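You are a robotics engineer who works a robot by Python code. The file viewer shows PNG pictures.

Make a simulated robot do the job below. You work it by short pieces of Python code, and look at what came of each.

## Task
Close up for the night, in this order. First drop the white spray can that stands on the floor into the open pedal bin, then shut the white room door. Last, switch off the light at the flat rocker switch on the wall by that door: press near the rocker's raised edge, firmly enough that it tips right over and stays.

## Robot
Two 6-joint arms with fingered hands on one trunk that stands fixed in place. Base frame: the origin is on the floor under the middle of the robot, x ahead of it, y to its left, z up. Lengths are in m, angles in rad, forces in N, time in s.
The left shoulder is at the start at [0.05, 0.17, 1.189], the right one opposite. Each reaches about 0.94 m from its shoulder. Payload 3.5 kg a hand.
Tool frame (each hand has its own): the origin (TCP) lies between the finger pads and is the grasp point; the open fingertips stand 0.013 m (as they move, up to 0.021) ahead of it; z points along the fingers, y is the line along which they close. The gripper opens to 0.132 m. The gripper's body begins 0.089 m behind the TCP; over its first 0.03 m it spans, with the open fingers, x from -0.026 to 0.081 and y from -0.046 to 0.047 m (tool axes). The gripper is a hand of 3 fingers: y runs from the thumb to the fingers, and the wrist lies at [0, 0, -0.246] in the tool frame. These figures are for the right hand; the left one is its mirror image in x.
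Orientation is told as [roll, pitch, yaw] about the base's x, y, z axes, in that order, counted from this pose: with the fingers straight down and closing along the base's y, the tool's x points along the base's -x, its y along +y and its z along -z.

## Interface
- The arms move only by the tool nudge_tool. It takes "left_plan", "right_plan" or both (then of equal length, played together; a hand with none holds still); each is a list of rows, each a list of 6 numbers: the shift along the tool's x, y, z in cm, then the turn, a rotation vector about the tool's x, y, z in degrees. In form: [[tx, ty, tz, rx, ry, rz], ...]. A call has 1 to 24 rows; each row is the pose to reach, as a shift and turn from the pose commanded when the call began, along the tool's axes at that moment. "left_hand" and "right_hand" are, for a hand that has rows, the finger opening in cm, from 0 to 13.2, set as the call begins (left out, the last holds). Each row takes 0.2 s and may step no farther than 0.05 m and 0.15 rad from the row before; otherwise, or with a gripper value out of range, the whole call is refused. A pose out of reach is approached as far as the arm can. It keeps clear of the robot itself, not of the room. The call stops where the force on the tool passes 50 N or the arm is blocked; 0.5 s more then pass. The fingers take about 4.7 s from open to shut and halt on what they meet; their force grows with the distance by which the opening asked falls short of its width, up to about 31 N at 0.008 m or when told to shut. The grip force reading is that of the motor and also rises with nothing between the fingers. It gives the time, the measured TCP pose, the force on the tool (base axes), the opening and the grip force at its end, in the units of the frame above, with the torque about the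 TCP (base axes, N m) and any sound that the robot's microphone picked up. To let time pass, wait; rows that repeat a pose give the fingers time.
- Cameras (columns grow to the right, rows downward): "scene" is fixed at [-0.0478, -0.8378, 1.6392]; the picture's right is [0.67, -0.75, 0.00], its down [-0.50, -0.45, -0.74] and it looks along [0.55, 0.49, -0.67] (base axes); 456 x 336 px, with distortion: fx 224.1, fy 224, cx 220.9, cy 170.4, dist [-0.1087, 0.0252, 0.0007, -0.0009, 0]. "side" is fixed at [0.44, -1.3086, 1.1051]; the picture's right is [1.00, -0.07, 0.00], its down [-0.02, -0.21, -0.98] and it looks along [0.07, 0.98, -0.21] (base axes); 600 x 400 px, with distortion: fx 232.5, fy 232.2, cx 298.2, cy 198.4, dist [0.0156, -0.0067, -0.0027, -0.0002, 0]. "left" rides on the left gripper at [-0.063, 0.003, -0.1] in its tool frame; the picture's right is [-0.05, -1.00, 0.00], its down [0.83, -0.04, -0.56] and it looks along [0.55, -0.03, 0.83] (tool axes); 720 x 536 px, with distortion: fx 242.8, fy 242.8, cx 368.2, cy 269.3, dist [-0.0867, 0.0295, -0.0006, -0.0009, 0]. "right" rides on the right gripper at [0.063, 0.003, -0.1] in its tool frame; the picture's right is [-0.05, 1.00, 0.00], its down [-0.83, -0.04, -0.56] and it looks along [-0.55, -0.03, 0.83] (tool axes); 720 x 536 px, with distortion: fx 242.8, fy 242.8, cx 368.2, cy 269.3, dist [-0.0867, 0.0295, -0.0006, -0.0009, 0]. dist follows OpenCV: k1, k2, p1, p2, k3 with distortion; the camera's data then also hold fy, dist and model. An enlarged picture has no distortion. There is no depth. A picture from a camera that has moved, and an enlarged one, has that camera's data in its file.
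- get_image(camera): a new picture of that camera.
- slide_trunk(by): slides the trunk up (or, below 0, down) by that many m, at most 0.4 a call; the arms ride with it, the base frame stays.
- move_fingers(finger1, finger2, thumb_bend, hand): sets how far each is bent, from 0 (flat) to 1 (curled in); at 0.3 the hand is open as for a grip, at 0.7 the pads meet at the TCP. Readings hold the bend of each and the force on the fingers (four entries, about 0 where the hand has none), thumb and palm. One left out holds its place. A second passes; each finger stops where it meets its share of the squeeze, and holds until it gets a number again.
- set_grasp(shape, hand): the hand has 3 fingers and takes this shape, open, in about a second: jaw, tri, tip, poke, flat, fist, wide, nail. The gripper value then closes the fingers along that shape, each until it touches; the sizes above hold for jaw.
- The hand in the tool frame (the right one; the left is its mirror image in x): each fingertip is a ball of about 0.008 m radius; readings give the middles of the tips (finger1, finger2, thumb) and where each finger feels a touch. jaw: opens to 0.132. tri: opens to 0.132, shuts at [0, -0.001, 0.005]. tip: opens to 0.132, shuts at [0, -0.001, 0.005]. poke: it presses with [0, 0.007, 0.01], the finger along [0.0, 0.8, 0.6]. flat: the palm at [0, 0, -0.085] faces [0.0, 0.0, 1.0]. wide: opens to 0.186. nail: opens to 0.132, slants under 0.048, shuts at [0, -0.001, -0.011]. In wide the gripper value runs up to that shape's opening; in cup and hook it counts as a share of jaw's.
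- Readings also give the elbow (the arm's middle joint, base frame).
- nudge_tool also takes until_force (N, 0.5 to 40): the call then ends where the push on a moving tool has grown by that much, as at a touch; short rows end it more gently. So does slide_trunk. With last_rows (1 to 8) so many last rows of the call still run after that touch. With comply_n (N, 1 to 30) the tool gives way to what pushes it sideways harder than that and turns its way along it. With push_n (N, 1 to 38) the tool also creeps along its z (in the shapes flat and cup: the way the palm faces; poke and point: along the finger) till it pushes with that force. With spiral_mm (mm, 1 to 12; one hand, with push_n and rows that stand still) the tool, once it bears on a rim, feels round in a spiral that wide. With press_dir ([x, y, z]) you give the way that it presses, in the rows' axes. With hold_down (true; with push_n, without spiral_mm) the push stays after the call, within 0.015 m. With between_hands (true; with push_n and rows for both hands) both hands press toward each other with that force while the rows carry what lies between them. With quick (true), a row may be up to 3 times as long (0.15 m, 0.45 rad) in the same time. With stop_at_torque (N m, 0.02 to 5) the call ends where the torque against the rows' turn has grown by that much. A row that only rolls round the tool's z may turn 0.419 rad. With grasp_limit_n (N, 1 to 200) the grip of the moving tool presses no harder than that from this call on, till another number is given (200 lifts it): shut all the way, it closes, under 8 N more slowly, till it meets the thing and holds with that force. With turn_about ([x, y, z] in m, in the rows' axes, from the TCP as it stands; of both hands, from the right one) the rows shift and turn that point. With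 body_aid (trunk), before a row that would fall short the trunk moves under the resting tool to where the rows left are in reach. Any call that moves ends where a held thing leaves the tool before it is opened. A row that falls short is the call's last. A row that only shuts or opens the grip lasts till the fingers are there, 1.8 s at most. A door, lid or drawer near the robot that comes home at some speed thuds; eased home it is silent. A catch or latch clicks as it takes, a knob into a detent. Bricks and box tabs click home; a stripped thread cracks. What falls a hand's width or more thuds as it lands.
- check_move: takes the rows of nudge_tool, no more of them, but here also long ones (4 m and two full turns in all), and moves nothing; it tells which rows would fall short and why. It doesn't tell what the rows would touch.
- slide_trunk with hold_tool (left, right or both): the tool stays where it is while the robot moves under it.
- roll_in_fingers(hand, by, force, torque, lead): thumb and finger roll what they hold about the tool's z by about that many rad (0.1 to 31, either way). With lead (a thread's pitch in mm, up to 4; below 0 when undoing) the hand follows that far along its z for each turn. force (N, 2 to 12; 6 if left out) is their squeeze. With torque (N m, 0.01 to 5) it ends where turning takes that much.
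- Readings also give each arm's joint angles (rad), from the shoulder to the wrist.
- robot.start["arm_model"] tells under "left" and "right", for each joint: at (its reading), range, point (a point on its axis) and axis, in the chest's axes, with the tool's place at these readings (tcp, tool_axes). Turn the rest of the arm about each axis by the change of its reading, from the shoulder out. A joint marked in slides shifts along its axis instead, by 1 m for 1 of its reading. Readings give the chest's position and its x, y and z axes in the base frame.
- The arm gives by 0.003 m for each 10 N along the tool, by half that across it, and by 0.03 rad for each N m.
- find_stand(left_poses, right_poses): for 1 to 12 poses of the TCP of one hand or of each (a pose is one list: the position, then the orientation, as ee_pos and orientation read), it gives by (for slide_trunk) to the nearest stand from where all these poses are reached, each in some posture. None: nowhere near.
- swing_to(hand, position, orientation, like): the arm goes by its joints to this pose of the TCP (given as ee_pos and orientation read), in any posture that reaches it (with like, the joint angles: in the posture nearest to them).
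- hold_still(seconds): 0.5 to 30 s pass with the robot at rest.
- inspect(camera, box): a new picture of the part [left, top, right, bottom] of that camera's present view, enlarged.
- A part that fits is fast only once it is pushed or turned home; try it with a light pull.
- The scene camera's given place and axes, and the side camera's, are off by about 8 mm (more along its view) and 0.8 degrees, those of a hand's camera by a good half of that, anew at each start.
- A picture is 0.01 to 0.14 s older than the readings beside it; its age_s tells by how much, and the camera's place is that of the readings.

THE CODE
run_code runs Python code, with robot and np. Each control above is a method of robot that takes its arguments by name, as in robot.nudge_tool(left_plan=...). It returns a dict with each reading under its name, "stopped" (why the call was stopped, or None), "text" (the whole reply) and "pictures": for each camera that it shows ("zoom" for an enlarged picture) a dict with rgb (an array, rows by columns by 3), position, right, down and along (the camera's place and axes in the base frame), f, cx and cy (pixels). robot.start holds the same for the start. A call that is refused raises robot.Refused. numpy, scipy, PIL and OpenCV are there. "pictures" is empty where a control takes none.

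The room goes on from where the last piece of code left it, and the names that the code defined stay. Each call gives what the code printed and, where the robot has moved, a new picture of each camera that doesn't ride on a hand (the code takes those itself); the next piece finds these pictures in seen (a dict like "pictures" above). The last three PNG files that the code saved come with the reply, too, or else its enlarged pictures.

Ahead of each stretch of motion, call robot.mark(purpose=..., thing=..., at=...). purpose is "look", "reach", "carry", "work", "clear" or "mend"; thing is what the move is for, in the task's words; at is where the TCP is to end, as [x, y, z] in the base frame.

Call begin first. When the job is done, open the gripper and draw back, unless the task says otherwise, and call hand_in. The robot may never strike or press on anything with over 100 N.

Request:
begin()

```text
The code runs in /workdir/runs/start0.
clock: 0.0
left_ee_pos: [0.6447, 0.3865, 1.1184]
left_orientation: [0.001, 0.0, -0.003]
left_ft_force: [-0.6, 0.1, 0.4]
left_moment: [0.03, 0.0, 0.02]
left_finger_gap: 0.1317
left_gripper_force: 0.2
left_shape: jaw
left_bend: [0.3, 0.3, 0.3]
left_finger forces: [0.1, 0.1, 0.0, 0.1, 0.0, 0.1]
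left_fingertips: [[-0.0123, 0.074, 0.0056], [0.0117, 0.0736, 0.0048], [-0.0002, -0.0748, 0.0042]]
left_joint angles: [0.351, 1.843, 0.0, 0.236, 0.0, -1.843, 1.22]
left_elbow: [0.5549, 0.3556, 1.3396]
right_ee_pos: [0.6834, -0.1704, 1.0786]
right_orientation: [-0.001, 0.0, 0.0]
right_ft_force: [-0.2, -0.1, 0.0]
right_moment: [-0.01, 0.02, 0.02]
right_finger_gap: 0.132
right_gripper_force: 0.0
right_shape: jaw
right_bend: [0.3, 0.3, 0.3]
right_finger forces: [0.0, 0.0, 0.1, 0.0, 0.1, 0.0]
right_fingertips: [[0.0115, 0.0741, 0.0049], [-0.0122, 0.0743, 0.0052], [0.0004, -0.0746, 0.0041]]
right_joint angles: [0.0, 1.784, 0.0, 0.227, 0.0, -1.784, -1.571]
right_elbow: [0.5838, -0.1692, 1.3061]
trunk travel left (down, up): [-0.674, 0.036]
chest position: [0.001, 0.0001, 1.1884]
chest axes: [[1.0, 0.0, -0.0004], [0.0, 1.0, -0.0003], [0.0004, 0.0003, 1.0]]
at 0 s; pictures: scene, side
```

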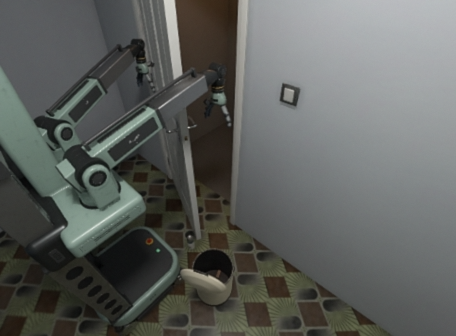

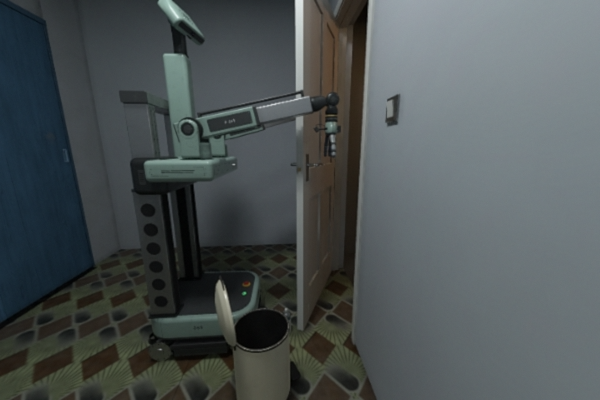

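```python
from PIL import Image
import json
print(robot.start.keys())
print(json.dumps(robot.start["arm_model"], default=lambda o: np.asarray(o).tolist()))
def save(p,name,scale=1):
    im=Image.fromarray(np.asarray(p['rgb']).astype(np.uint8))
    if scale!=1: im=im.resize((int(im.width*scale),int(im.height*scale)),Image.BICUBIC)
    im.save(name)
for k,p in robot.start['pictures'].items():
    print(k,{a:b for a,b in p.items() if a!='rgb'})
z1=robot.inspect(camera='scene',box=[150,200,260,310])
z2=robot.inspect(camera='side',box=[200,260,340,400])
for z in (z1,z2):
    print(z['text'],{a:b for a,b in z['pictures']['zoom'].items() if a!='rgb'}, z['pictures']['zoom']['rgb'].shape)
```

```text
dict_keys(['stopped', 'text', 'clock', 'left_ee_pos', 'left_orientation', 'left_ft_force', 'left_moment', 'left_finger_gap', 'left_gripper_force', 'left_shape', 'left_bend', 'left_finger forces', 'left_fingertips', 'left_joint angles', 'left_elbow', 'right_ee_pos', 'right_orientation', 'right_ft_force', 'right_moment', 'right_finger_gap', 'right_gripper_force', 'right_shape', 'right_bend', 'right_finger forces', 'right_fingertips', 'right_joint angles', 'right_elbow', 'trunk travel left (down, up)', 'chest position', 'chest axes', 'pictures', 'arm_model'])
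{"left": {"at": [0.35011, 1.84237, 0.00017, 0.23649, 0.0, -1.84237, 1.22068], "range": [[-1.8675, 1.8675], [0.66323, 2.40855], [0.0, 0.0], [0.0, 0.27925], [-2.86234, 2.86234], [-2.00713, 2.00713], [-3.00197, 3.00197]], "point": [[0.0496, 0.1697, -0.1292], [0.0496, 0.1697, 0.0008], [0.321, 0.2688, 0.0814], [0.5531, 0.3535, 0.1502], [0.5531, 0.3535, 0.1502], [0.6435, 0.3865, 0.1771], [0.6436, 0.3866, 0.1121]], "axis": [[-0.0004, -0.0003, 1.0], [0.3429, -0.9394, -0.0001], [0.0, 0.0, 0.0], [0.9048, 0.3303, 0.2686], [-0.9048, -0.3303, -0.2686], [0.343, -0.9394, -0.0001], [-0.0004, -0.0003, 1.0]], "slides": [false, false, false, true, false, false, false], "tcp": [0.6436, 0.3866, -0.0692], "tool_axes": [[-1.0, 0.0, -0.0004], [0.0, 1.0, 0.0003], [0.0004, 0.0003, -1.0]]}, "right": {"at": [0.0, 1.78425, 0.0, 0.22707, 0.0, -1.78408, -1.5708], "range": [[-1.8675, 1.8675], [0.66323, 2.40855], [0.0, 0.0], [0.0, 0.27925], [-2.86234, 2.86234], [-2.00713, 2.00713], [-3.00197, 3.00197]], "point": [[0.0496, -0.1703, -0.1293], [0.0496, -0.1703, 0.0007], [0.3427, -0.1703, 0.0643], [0.5842, -0.1703, 0.1168], [0.5842, -0.1703, 0.1168], [0.6819, -0.1703, 0.138], [0.6819, -0.1703, 0.073]], "axis": [[0.0004, 0.0003, -1.0], [0.0, -1.0, -0.0003], [0.0, 0.0, 0.0], [0.9772, -0.0001, 0.2122], [0.9772, -0.0001, 0.2122], [0.0, -1.0, -0.0002], [0.0005, 0.0002, -1.0]], "slides": [false, false, false, true, false, false, false], "tcp": [0.682, -0.1703, -0.1084], "tool_axes": [[-1.0, 0.0001, -0.0005], [0.0001, 1.0, 0.0002], [0.0005, 0.0002, -1.0]]}}
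scene {'position': array([-0.0478, -0.8378,  1.6392]), 'right': array([ 0.6657, -0.7463,  0.    ]), 'down': array([-0.5021, -0.4479, -0.7398]), 'along': array([ 0.5521,  0.4924, -0.6729]), 'f': 224.1, 'cx': 220.9, 'cy': 170.4, 'fy': 224.0, 'dist': array([-0.1087,  0.0252,  0.0007, -0.0009,  0.    ]), 'model': 'radial', 'age_s': 0.036}
right {'position': array([ 0.6185, -0.1675,  1.1809]), 'right': array([ 0.0524,  0.9986, -0.0015]), 'down': array([ 0.8303, -0.0428,  0.5558]), 'along': array([ 0.5549, -0.0303, -0.8314]), 'f': 242.8, 'cx': 368.2, 'cy': 269.3, 'fy': 242.8, 'dist': array([-0.0867,  0.0295, -0.0006, -0.0009,  0.    ]), 'model': 'radial', 'age_s': 0.043}
left {'position': array([0.7075, 0.3898, 1.2184]), 'right': array([ 5.030e-02, -9.988e-01,  2.000e-04]), 'down': array([-0.8298, -0.0417,  0.5565]), 'along': array([-0.5558, -0.0282, -0.8308]), 'f': 242.8, 'cx': 368.2, 'cy': 269.3, 'fy': 242.8, 'dist': array([-0.0867,  0.0295, -0.0006, -0.0009,  0.    ]), 'model': 'radial', 'age_s': 0.028}
side {'position': array([ 0.44  , -1.3086,  1.1051]), 'right': array([ 0.9973, -0.0731,  0.    ]), 'down': array([-0.0151, -0.2063, -0.9784]), 'along': array([ 0.0715,  0.9758, -0.2069]), 'f': 232.5, 'cx': 298.2, 'cy': 198.4, 'fy': 232.2, 'dist': array([ 0.0156, -0.0067, -0.0027, -0.0002,  0.    ]), 'model': 'radial', 'age_s': 0.041}
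2.85 times; it has an f, cx and cy of its own {'position': array([-0.0478, -0.8378,  1.6392]), 'right': array([ 0.6657, -0.7463,  0.    ]), 'down': array([-0.5021, -0.4479, -0.7398]), 'along': array([ 0.5521,  0.4924, -0.6729]), 'f': 639.0, 'cx': 275.7, 'cy': -84.8, 'age_s': 0.036} (334, 456, 3)
2.83 times; it has an f, cx and cy of its own {'position': array([ 0.44  , -1.3086,  1.1051]), 'right': array([ 0.9973, -0.0731,  0.    ]), 'down': array([-0.0151, -0.2063, -0.9784]), 'along': array([ 0.0715,  0.9758, -0.2069]), 'f': 657.4, 'cx': 379.3, 'cy': -174.6, 'age_s': 0.041} (396, 600, 3)
at 0 s; pictures: 002_zoom.png, 003_zoom.png
```

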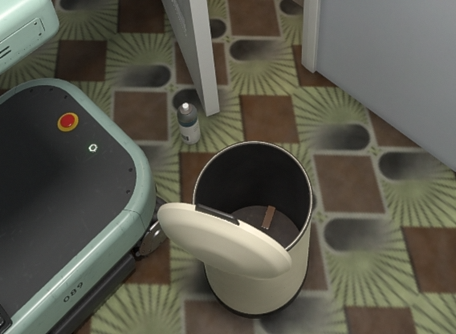

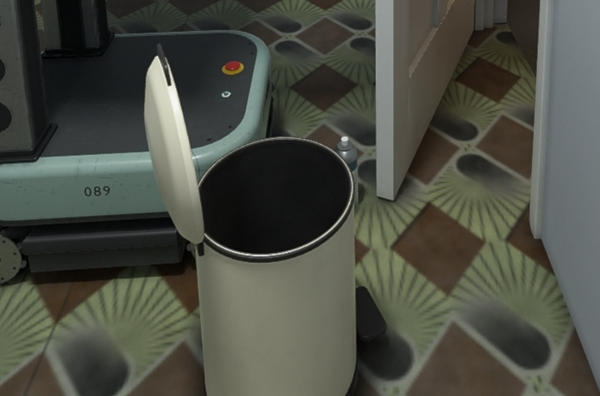

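```python
R0=robot.get_image(camera='right')['pictures']['right']; save(R0,'r0.png',1.5)
L0=robot.get_image(camera='left')['pictures']['left']; save(L0,'l0.png',1.5)
S0=robot.get_image(camera='side')['pictures']['side']; save(S0,'s0.png',2)
```

```text
at 0 s; pictures: r0.png, l0.png, s0.png
```

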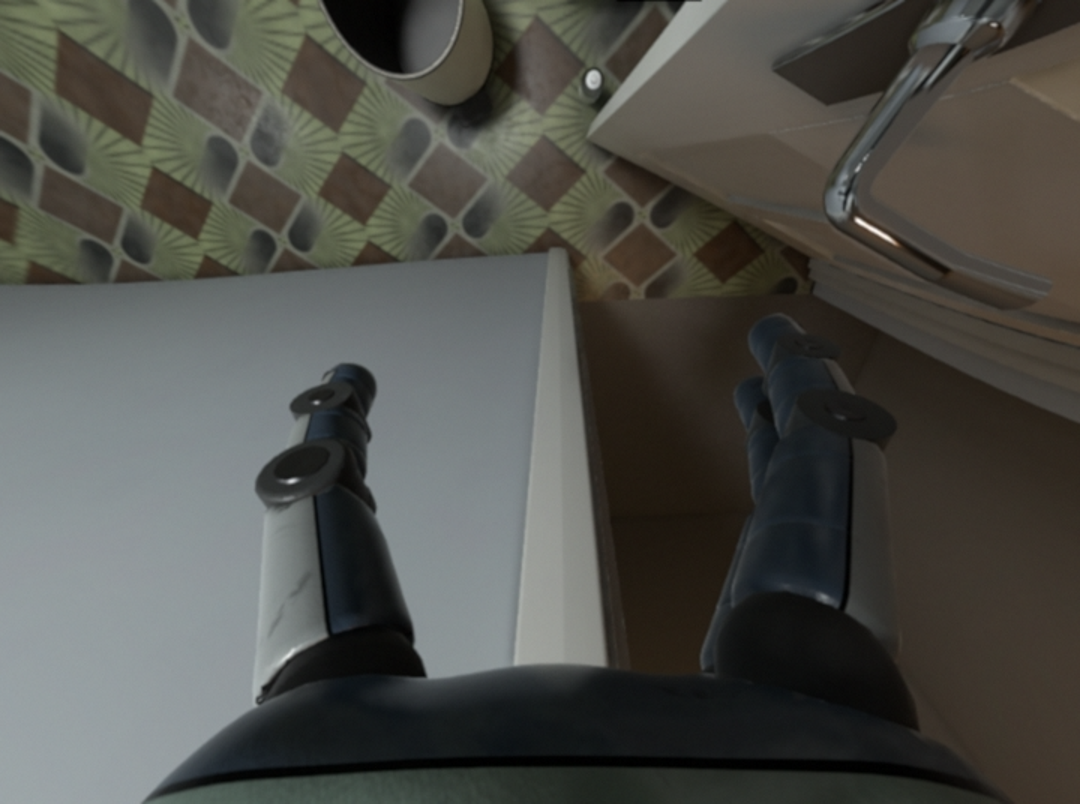

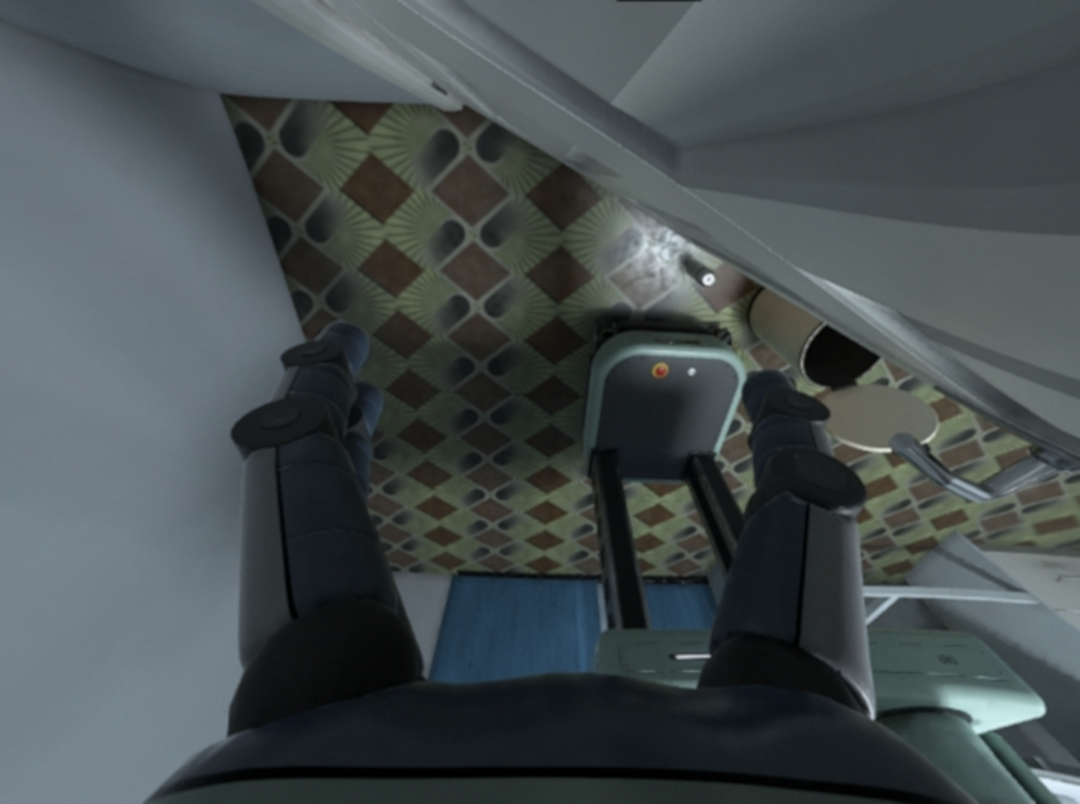

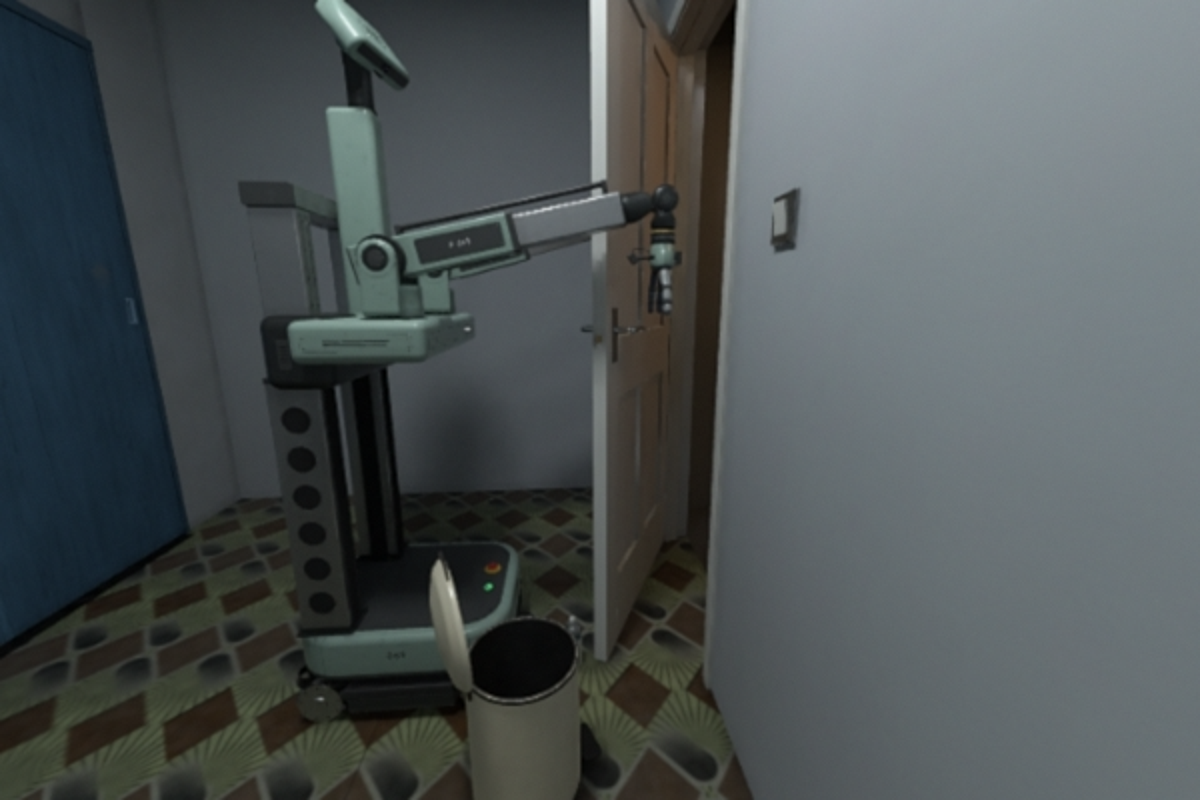

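```python
import cv2
from scipy.spatial.transform import Rotation as Rot
def ray(p,u,v):
    f=p['f']; fy=p.get('fy',f)
    if 'dist' in p and p['dist'] is not None:
        K=np.array([[f,0,p['cx']],[0,fy,p['cy']],[0,0,1.]])
        x,y=cv2.undistortPointsIter(np.array([[[u,v]]],float),K,np.array(p['dist'],float),None,None,(cv2.TERM_CRITERIA_COUNT|cv2.TERM_CRITERIA_EPS,100,1e-9))[0,0]
    else:
        x=(u-p['cx'])/f; y=(v-p['cy'])/fy
    d=np.array(p['right'])*x+np.array(p['down'])*y+np.array(p['along'])
    return np.array(p['position'],float), d/np.linalg.norm(d)
def onplane(p,u,v,ax=2,val=0):
    o,d=ray(p,u,v); return o+d*(val-o[ax])/d[ax]
def tri(*rs):
    A=np.zeros((3,3));b=np.zeros(3)
    for o,d in rs:
        M=np.eye(3)-np.outer(d,d);A+=M;b+=M@o
    x=np.linalg.solve(A,b)
    return x,[round(float(np.linalg.norm(np.cross(x-o,d))),4) for o,d in rs]
def proj(p,X):
    X=np.atleast_2d(X)-np.array(p['position'])
    c=np.stack([X@p['right'],X@p['down'],X@p['along']],1)
    K=np.array([[p['f'],0,p['cx']],[0,p.get('fy',p['f']),p['cy']],[0,0,1.]])
    uv,_=cv2.projectPoints(c,np.zeros(3),np.zeros(3),K,np.array(p.get('dist',np.zeros(5)),float))
    return uv[:,0,:]
def zoom(cam,box):
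    return robot.inspect(camera=cam,box=box)['pictures']['zoom']
np.set_printoptions(precision=4,suppress=True)
Za=zoom('scene',[165,215,215,255]); save(Za,'za.png',2)
Zb=zoom('left',[420,145,520,220]); save(Zb,'zb.png',1.5)
Zc=zoom('right',[340,20,450,100]); save(Zc,'zc.png',1.5)
for z in (Za,Zb,Zc): print(z['rgb'].shape,z['f'])
```

```text
(334, 456, 3) 1798.6
(540, 720, 3) 1622.5
(540, 720, 3) 1457.6
at 0 s; pictures: za.png, zb.png, zc.png
```

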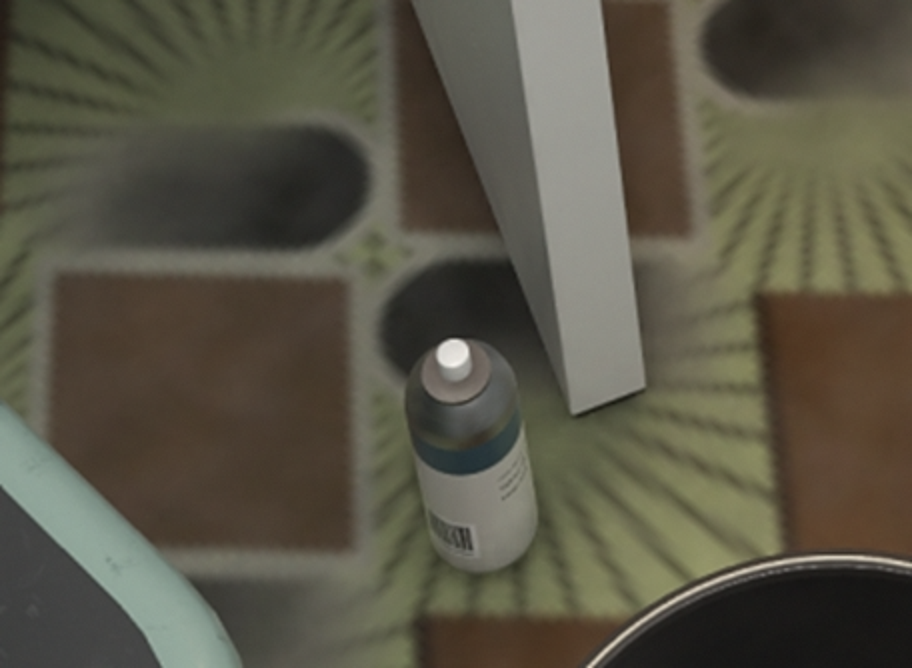

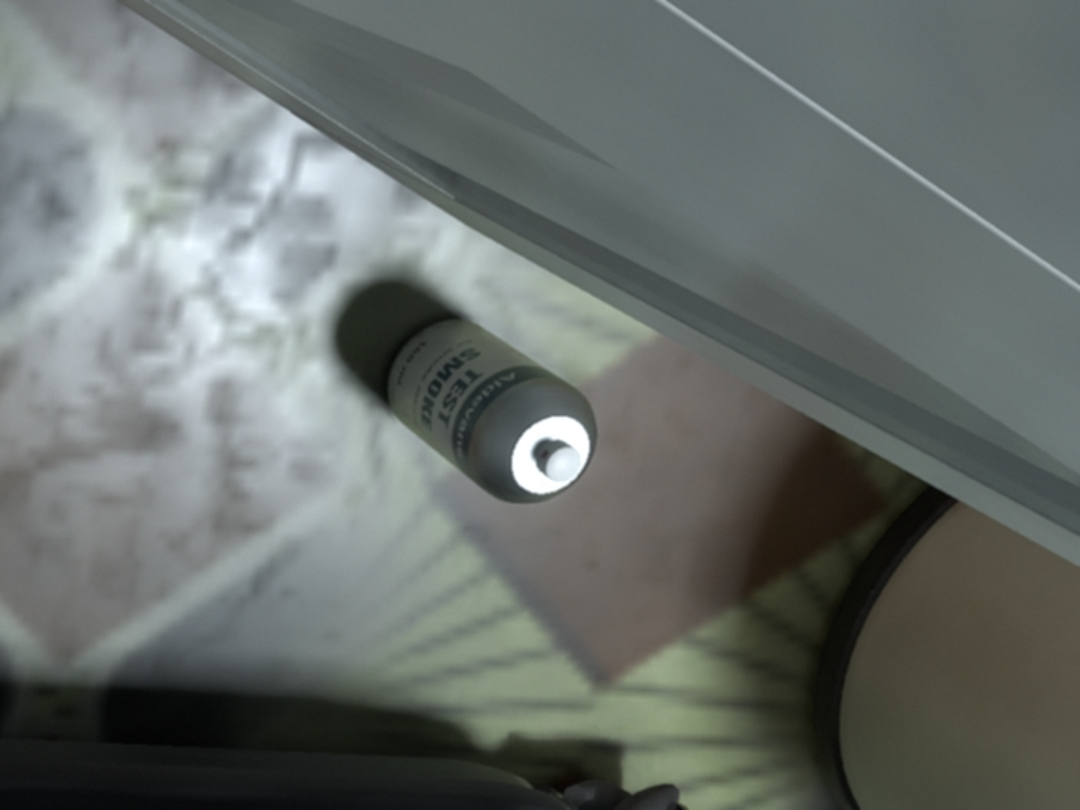

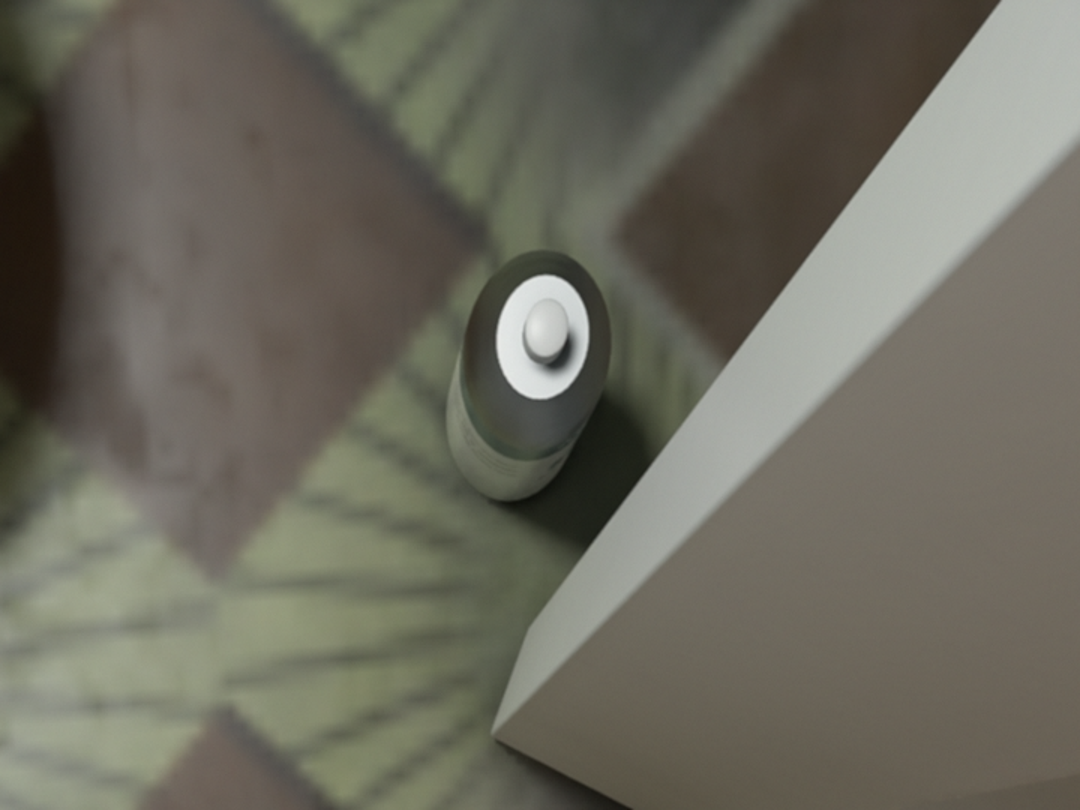

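```python
Zs=z2['pictures']['zoom']; Zsc=z1['pictures']['zoom']
print('nozzle',tri(ray(Za,453/2,352/2),ray(Zb,564/1.5,464/1.5),ray(Zc,546/1.5,328/1.5),ray(Zs,344.5,138)))
print('nozzle LR',tri(ray(Zb,564/1.5,464/1.5),ray(Zc,546/1.5,328/1.5)))
print('can base',onplane(Za,482/2,522/2),onplane(Zb,447/1.5,378/1.5),onplane(Zc,513/1.5,412/1.5))
print('door corner near',onplane(Za,572/2,415/2,2,.008),onplane(Zc,527/1.5,630/1.5,2,.008),onplane(Zs,377,199,2,.008))
print('door corner far',onplane(Za,646/2,387/2,2,.008),onplane(Zc,492/1.5,735/1.5,2,.008),onplane(Zs,392,201,2,.008))
print('tri',tri(ray(Za,572/2,415/2),ray(Zc,527/1.5,630/1.5),ray(Zs,377,199)),tri(ray(Za,646/2,387/2),ray(Zc,492/1.5,735/1.5),ray(Zs,392,201)))
print('wall floor R',[onplane(R0,u/1.5,v/1.5) for u,v in [(10,286),(300,272),(548,253),(552,248),(568,248),(812,293),(810,260)]])
print('left cam',[onplane(L0,u/1.5,v/1.5) for u,v in [(221,94),(430,106),(462,110),(470,108),(600,192),(310,340)]])
Zd=zoom('scene',[270,78,310,112]); save(Zd,'zd.png',2)
Ze=zoom('side',[370,88,415,130]); save(Ze,'ze.png',1.5)
Zf=zoom('scene',[130,50,250,170]); save(Zf,'zf.png',2)
```

```text
nozzle (array([ 0.4561, -0.0756,  0.1713]), [0.0033, 0.004, 0.007, 0.005])
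nozzle LR (array([ 0.4581, -0.0715,  0.1899]), [0.0023, 0.0023])
can base [ 0.4649 -0.0654  0.    ] [ 0.4518 -0.0887  0.    ] [ 0.4491 -0.0657  0.    ]
door corner near [ 0.5317 -0.0601  0.008 ] [ 0.5192 -0.06    0.008 ] [ 0.5255 -0.0736  0.008 ]
door corner far [ 0.5673 -0.0766  0.008 ] [ 0.5536 -0.0746  0.008 ] [ 0.5577 -0.0817  0.008 ]
tri (array([ 0.5257, -0.0614,  0.004 ]), [0.0073, 0.007, 0.0051]) (array([ 0.5591, -0.0778,  0.0094]), [0.0072, 0.0062, 0.0039])
wall floor R [array([ 0.8493, -1.9709,  0.    ]), array([ 0.849 , -1.0031,  0.    ]), array([ 0.8463, -0.1942,  0.    ]), array([ 0.8321, -0.1811,  0.    ]), array([ 0.8346, -0.1321,  0.    ]), array([1.0038, 0.6862, 0.    ]), array([0.8956, 0.644 , 0.    ])]
left cam [array([0.8399, 1.2788, 0.    ]), array([0.8391, 0.7249, 0.    ]), array([0.8334, 0.6392, 0.    ]), array([0.8386, 0.6173, 0.    ]), array([0.6527, 0.2451, 0.    ]), array([0.1326, 1.2624, 0.    ])]
at 0 s; pictures: zd.png, ze.png, zf.png
```

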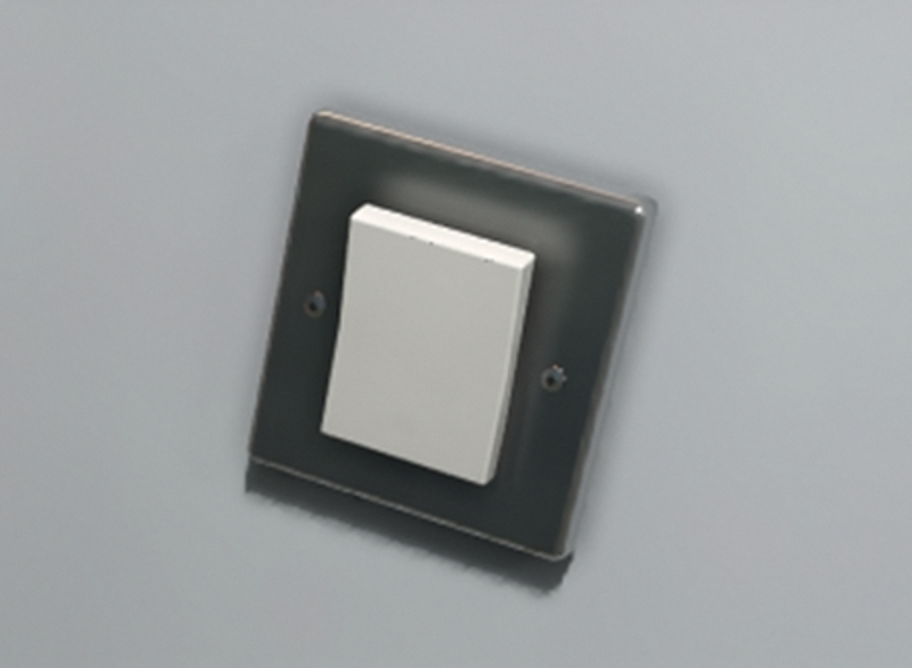

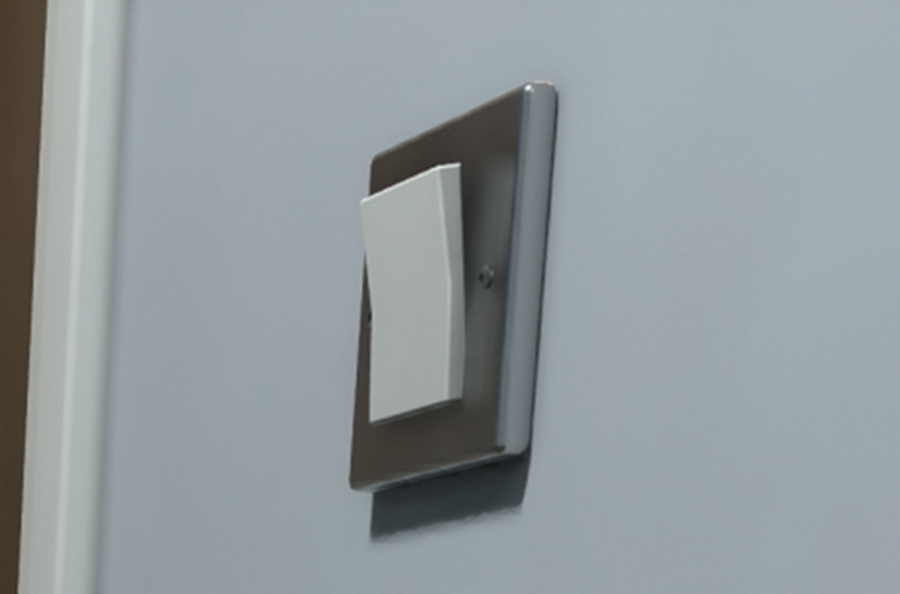

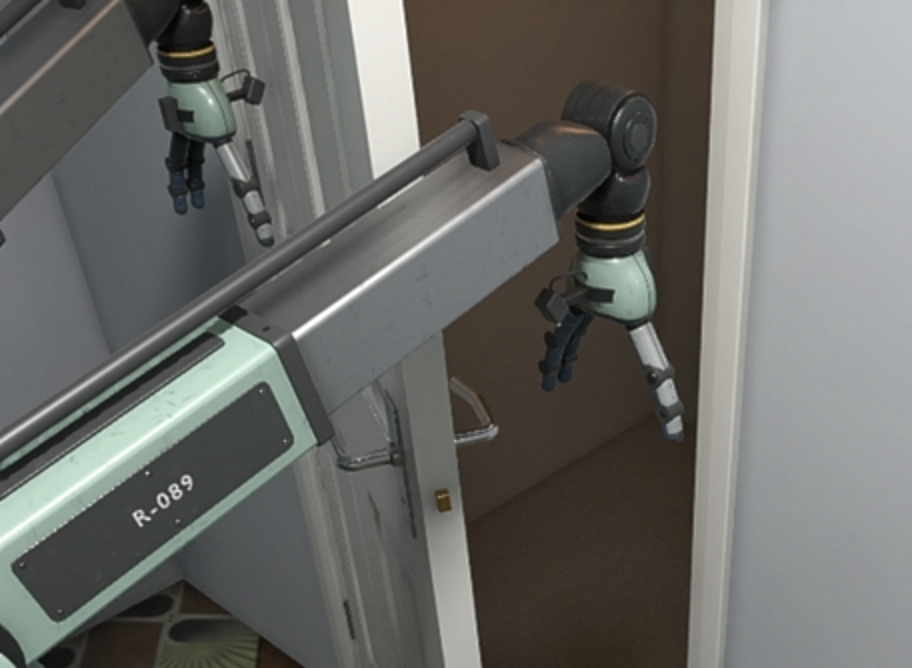

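```python
for nm,a,b in [('rk TL',(351,217),(361,202)),('rk TR',(523,267),(439,167)),('rk BL',(321,431),(371,423)),('rk BR',(485,485),(448,402)),('screwR',(553,378),(486,276))]:
    print(nm,tri(ray(Zd,a[0]/2,a[1]/2),ray(Ze,b[0]/1.5,b[1]/1.5)))
Zg=zoom('scene',[172,240,252,310]); save(Zg,'zg.png',2)
Zh=zoom('side',[205,272,315,362]); save(Zh,'zh.png',1.5)
Zi=zoom('side',[270,80,370,190]); save(Zi,'zi.png',2)
```

```text
rk TL (array([ 0.8269, -0.4245,  1.2704]), [0.0014, 0.0014])
rk TR (array([ 0.827 , -0.4678,  1.2706]), [0.0014, 0.0014])
rk BL (array([ 0.8343, -0.424 ,  1.2162]), [0.0012, 0.0012])
rk BR (array([ 0.8344, -0.4673,  1.216 ]), [0.0011, 0.0011])
screwR (array([ 0.837 , -0.4765,  1.244 ]), [0.0013, 0.0013])
at 0 s; pictures: zg.png, zh.png, zi.png
```

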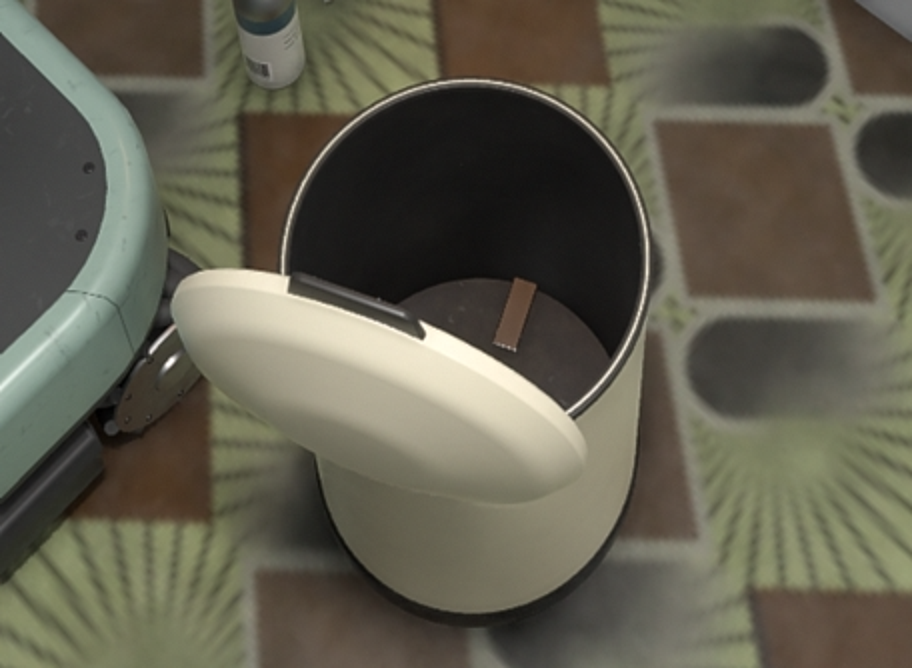

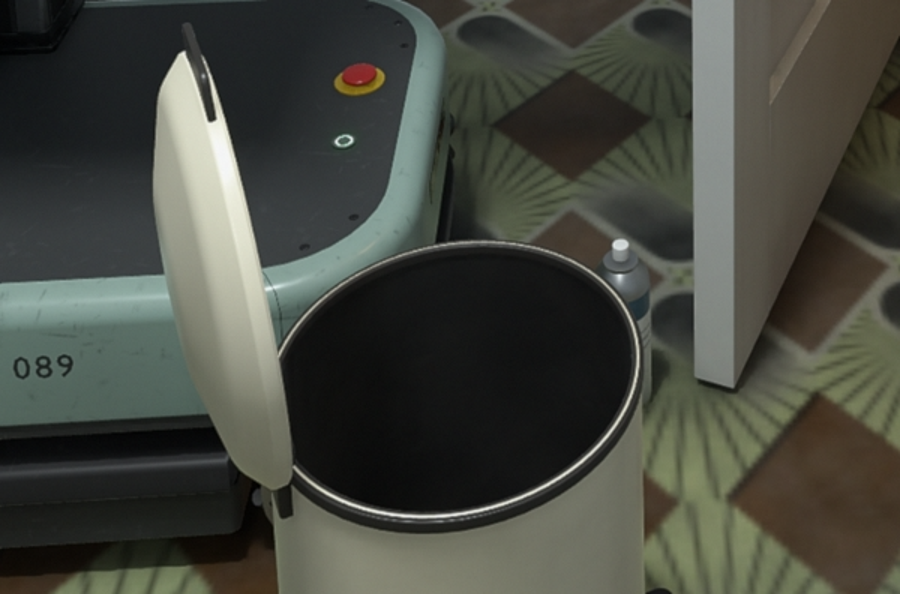

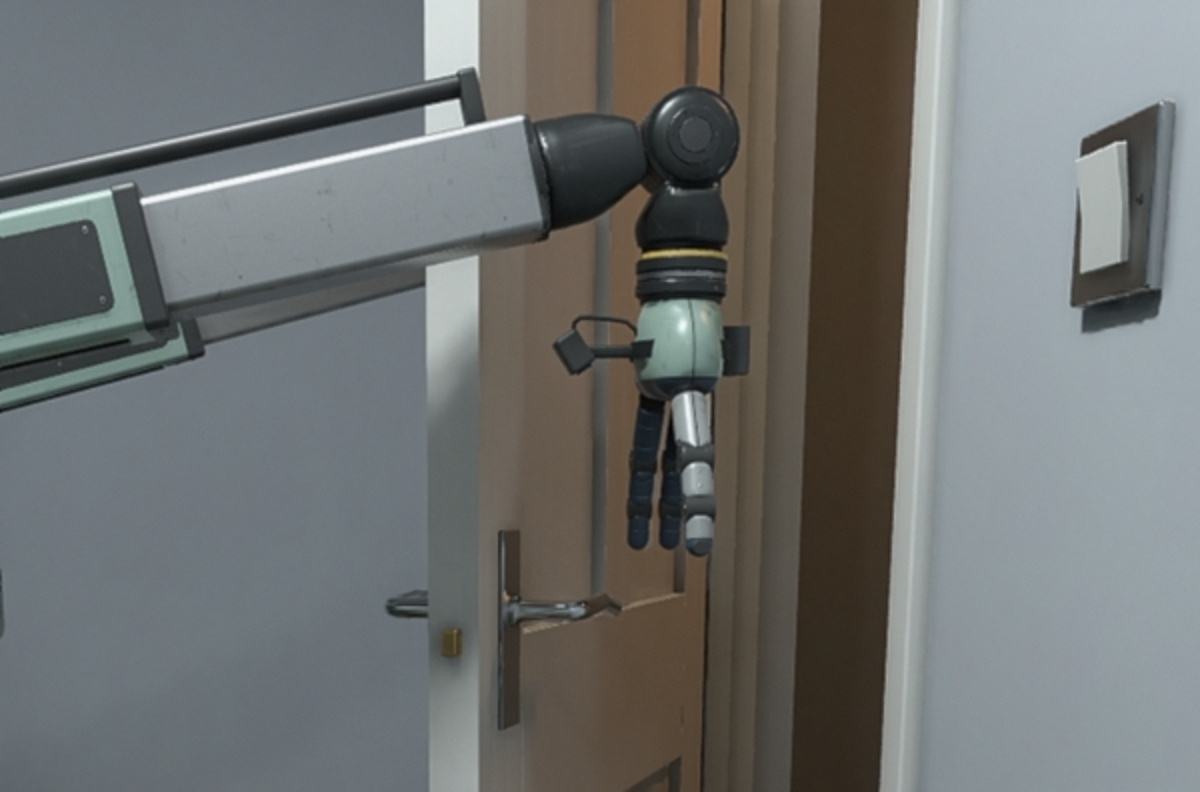

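```python
from scipy.optimize import least_squares
ptsg=[(285,260),(300,195),(350,125),(410,91),(472,82),(540,97),(600,143),(640,215),(647,270),(630,343),(580,405)]
ptsh=[(283,350),(330,292),(400,256),(480,243),(560,257),(620,302),(640,360),(615,430),(540,490),(425,517),(340,502),(300,473)]
def res(q):
    r=[]
    for u,v in ptsg: r.append(np.linalg.norm(onplane(Zg,u/2,v/2,2,q[2])[:2]-q[:2])-q[3])
    for u,v in ptsh: r.append(np.linalg.norm(onplane(Zh,u/1.5,v/1.5,2,q[2])[:2]-q[:2])-q[3])
    return r
s=least_squares(res,[.36,-.38,.4,.12]);print('bin',s.x,np.abs(s.fun).max())
print('lid tab L',tri(ray(Zg,293/2,274/2),ray(Zh,186/1.5,24/1.5)))
print('lid tab R',tri(ray(Zg,422/2,335/2),ray(Zh,212/1.5,118/1.5)))
print('base screws',tri(ray(Zg,89/2,168/2),ray(Zh,354/1.5,217/1.5)),tri(ray(Zg,81/2,235/2),ray(Zh,305/1.5,247/1.5)))
print('estop',tri(ray(Zsc,67,120),ray(Zh,359/1.5,73/1.5),ray(L0,660/1.5,371/1.5)))
print('base front',[onplane(L0,u/1.5,v/1.5,2,.25) for u,v in [(620,333),(670,332),(715,338),(745,380),(590,380)]])
print('latch',tri(ray(Zf,444/2,500/2),ray(Zi,452/2,642/2)))
print('inner handle elbow',tri(ray(Zf,343/2,463/2),ray(Zi,392/2,606/2),ray(L0,982/1.5,494/1.5)))
print('inner handle tip',onplane(L0,897/1.5,438/1.5,2,1.03))
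print('outer handle elbow',tri(ray(Zf,492/2,432/2),ray(Zi,583/2,610/2),ray(R0,838/1.5,210/1.5)))
print('outer handle tip',onplane(R0,1040/1.5,295/1.5,2,1.03))
print('thumb R',tri(ray(Zf,674/2,433/2),ray(Zi,699/2,543/2)), 'true',np.array([.6834,-.1704-.0746,1.0786-.0041]))
print('door bottom L',onplane(Zb,120/1.5,2/1.5,2,.008),onplane(Zb,655/1.5,331/1.5,2,.008),onplane(Zb,450/1.5,211/1.5,2,.008))
print('door far face R',[onplane(R0,u/1.5,v/1.5,2,.008) for u,v in [(588,139),(700,196),(809,255)]])
Zj=zoom('left',[270,30,400,130]); save(Zj,'zj.png',1.5)
Zk=zoom('scene',[110,25,180,100]); save(Zk,'zk.png',2)
Zl=zoom('side',[110,80,290,220]); save(Zl,'zl.png',2)
```

```text
bin [ 0.345  -0.4226  0.3449  0.1202] 0.0037506049247490597
lid tab L (array([ 0.1957, -0.452 ,  0.6174]), [0.0029, 0.0029])
lid tab R (array([ 0.2241, -0.5155,  0.5948]), [0.0026, 0.0026])
base screws (array([ 0.2351, -0.1526,  0.2629]), [0.003, 0.003]) (array([ 0.2006, -0.1865,  0.2622]), [0.0031, 0.0031])
estop (array([0.2105, 0.0461, 0.2758]), [0.0037, 0.0034, 0.001])
base front [array([0.3121, 0.1766, 0.25  ]), array([0.3236, 0.0332, 0.25  ]), array([ 0.3136, -0.104 ,  0.25  ]), array([ 0.1801, -0.243 ,  0.25  ]), array([0.1538, 0.2458, 0.25  ])]
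latch (array([ 0.5373, -0.0811,  1.001 ]), [0.0005, 0.0005])
inner handle elbow (array([0.4985, 0.0137, 1.0208]), [0.0018, 0.001, 0.0027])
inner handle tip [0.5645 0.1372 1.03  ]
outer handle elbow (array([ 0.6361, -0.0492,  1.0196]), [0.003, 0.0024, 0.0018])
outer handle tip [0.6735 0.0418 1.03  ]
thumb R (array([ 0.6802, -0.244 ,  1.0756]), [0.0002, 0.0002]) true [ 0.6834 -0.245   1.0745]
door bottom L [0.603  0.1014 0.008 ] [ 0.4794 -0.1778  0.008 ] [ 0.5262 -0.067   0.008 ]
door far face R [array([ 0.5543, -0.0695,  0.008 ]), array([0.704, 0.253, 0.008]), array([0.8783, 0.6302, 0.008 ])]
at 0 s; pictures: zj.png, zk.png, zl.png
```

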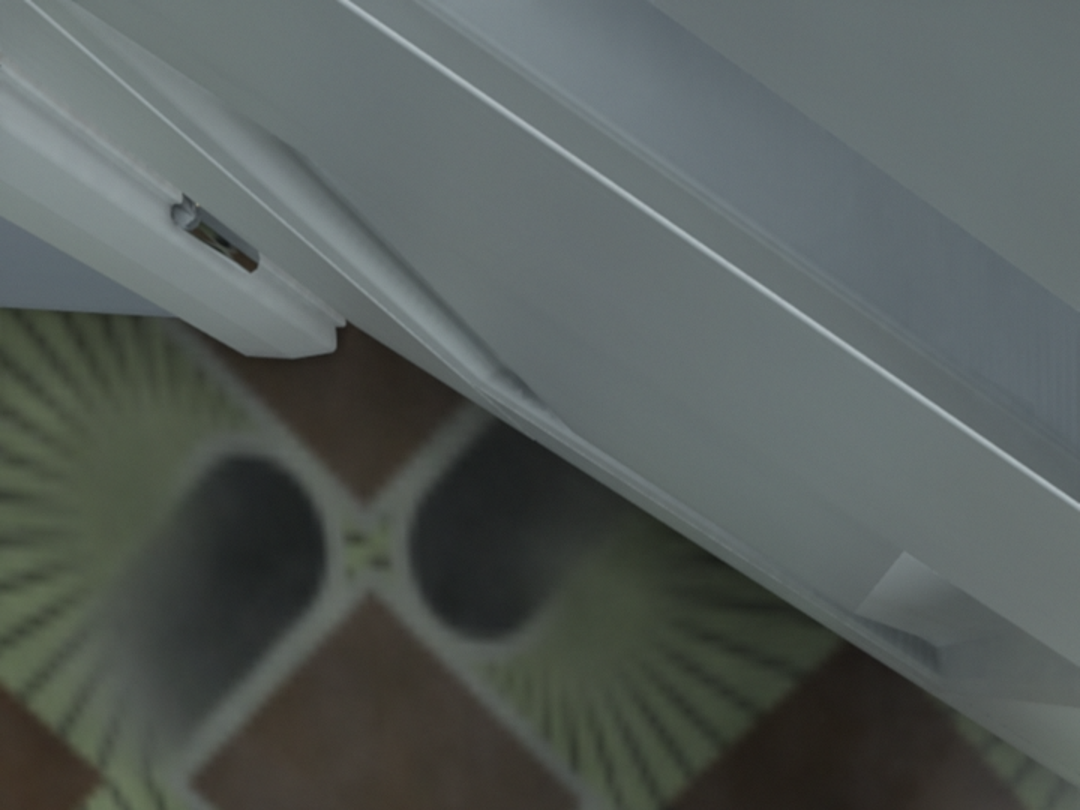

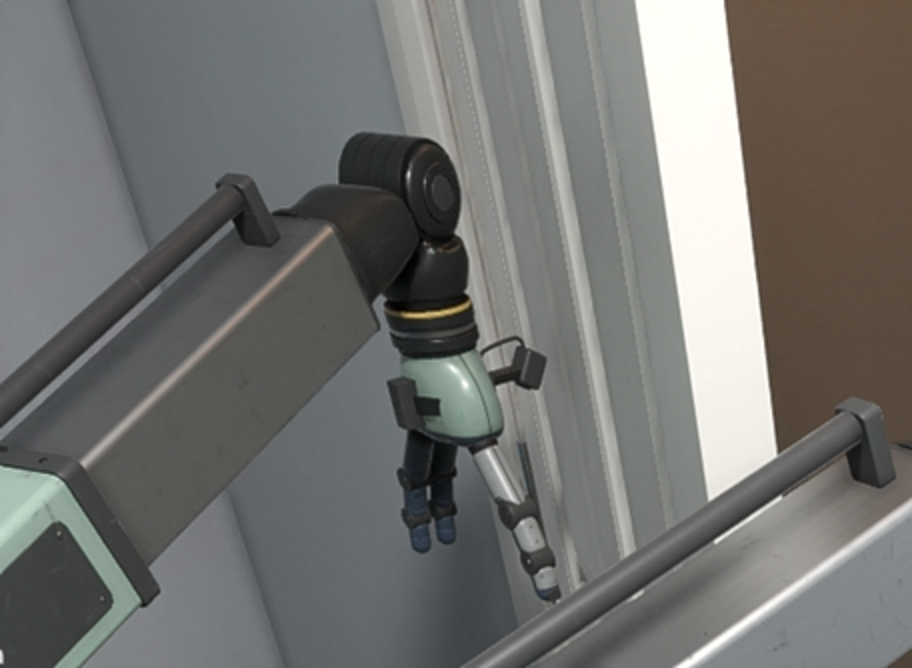

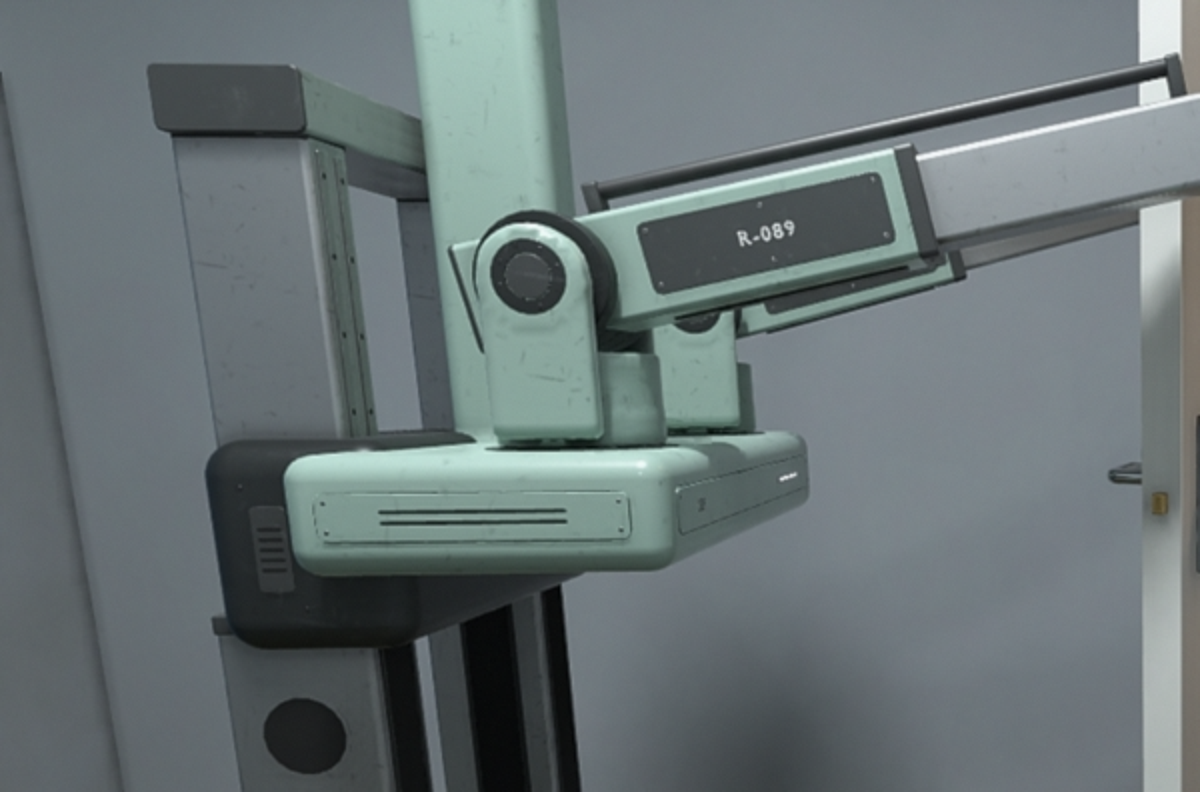

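```python
print('hinge door bottom',onplane(Zj,346/1.5,321/1.5,2,.008),onplane(Zj,1078/1.5,790/1.5,2,.008))
SC0=robot.start['pictures']['scene']
print('chest corner',tri(ray(SC0,143,203),ray(Zl,668/2,462/2)),tri(ray(SC0,72,243),ray(Zl,292/2,465/2)))
Rbase=np.diag([-1.,1,-1])
def rpy2R(o): return Rot.from_euler('xyz',o).as_matrix()@Rbase
def R2rpy(R): return Rot.from_matrix(R@Rbase.T).as_euler('xyz')
for poses in ([[.456,-.074,.11,0,0,0]],[[.456,-.074,.11,0,0,0],[.456,-.12,.3,0,0,0],[.44,-.33,.51,0,0,0],[.37,-.44,.5,0,0,0],[.37,-.44,.3,0,0,0]]):
    r=robot.find_stand(right_poses=poses); print(r)
st=robot.start
def rows_for(p0,R0_,poses):
    out=[]
    for p,R in poses:
        out.append(list(100*R0_.T@(np.array(p)-p0))+list(np.degrees(Rot.from_matrix(R0_.T@R).as_rotvec())))
    return [[float(x) for x in r] for r in out]
pR=np.array(st['right_ee_pos']);RR=rpy2R(st['right_orientation'])
for dz in (0.15,0.2,0.25,0.3,0.35,0.43):
    r=robot.check_move(right_plan=rows_for(pR,RR,[([.456,-.074,1.189-dz-.246],Rbase)]))
    print(dz,r['text'])
```

```text
hinge door bottom [0.8461 0.6313 0.008 ] [0.6562 0.2199 0.008 ]
chest corner (array([ 0.1471, -0.3081,  1.0468]), [0.0108, 0.0108]) (array([-0.1078, -0.2957,  1.0527]), [0.0058, 0.0058])
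{'stopped': None, 'text': 'by: -0.6', 'by': -0.6, 'pictures': {}}
{'stopped': None, 'text': 'by: None', 'by': None, 'pictures': {}}
0.15 every row is in reach
right fingertips at the last pose, as now bent (base frame): [[0.443, 0.001, 0.79], [0.467, 0.001, 0.79], [0.455, -0.148, 0.791]]
0.2 every row is in reach
right fingertips at the last pose, as now bent (base frame): [[0.443, 0.001, 0.74], [0.467, 0.001, 0.74], [0.455, -0.148, 0.741]]
0.25 every row is in reach
right fingertips at the last pose, as now bent (base frame): [[0.443, 0.001, 0.69], [0.467, 0.001, 0.69], [0.455, -0.148, 0.691]]
0.3 every row is in reach
right fingertips at the last pose, as now bent (base frame): [[0.443, 0.001, 0.64], [0.467, 0.001, 0.64], [0.455, -0.148, 0.641]]
0.35 right hand would fall short: row 1 (row 1: the arm would meet the robot's body; short by 0.023 m and 0.0 rad; the last pose is in reach with the trunk moved by -0.05 m; with body_aid the robot looks for a place from which the rows are in reach)
right fingertips at the last pose, as now bent (base frame): [[0.443, 0.001, 0.59], [0.467, 0.001, 0.59], [0.455, -0.148, 0.591]]
0.43 right hand would fall short: row 1 (row 1: the arm would meet the robot's body; short by 0.086 m and 0.0 rad; the last pose is in reach with the trunk moved by -0.15 m; with body_aid the robot looks for a place from which the rows are in reach)
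right fingertips at the last pose, as now bent (base frame): [[0.443, 0.001, 0.51], [0.467, 0.001, 0.51], [0.455, -0.148, 0.511]]
at 0 s; pictures: scene, side
```

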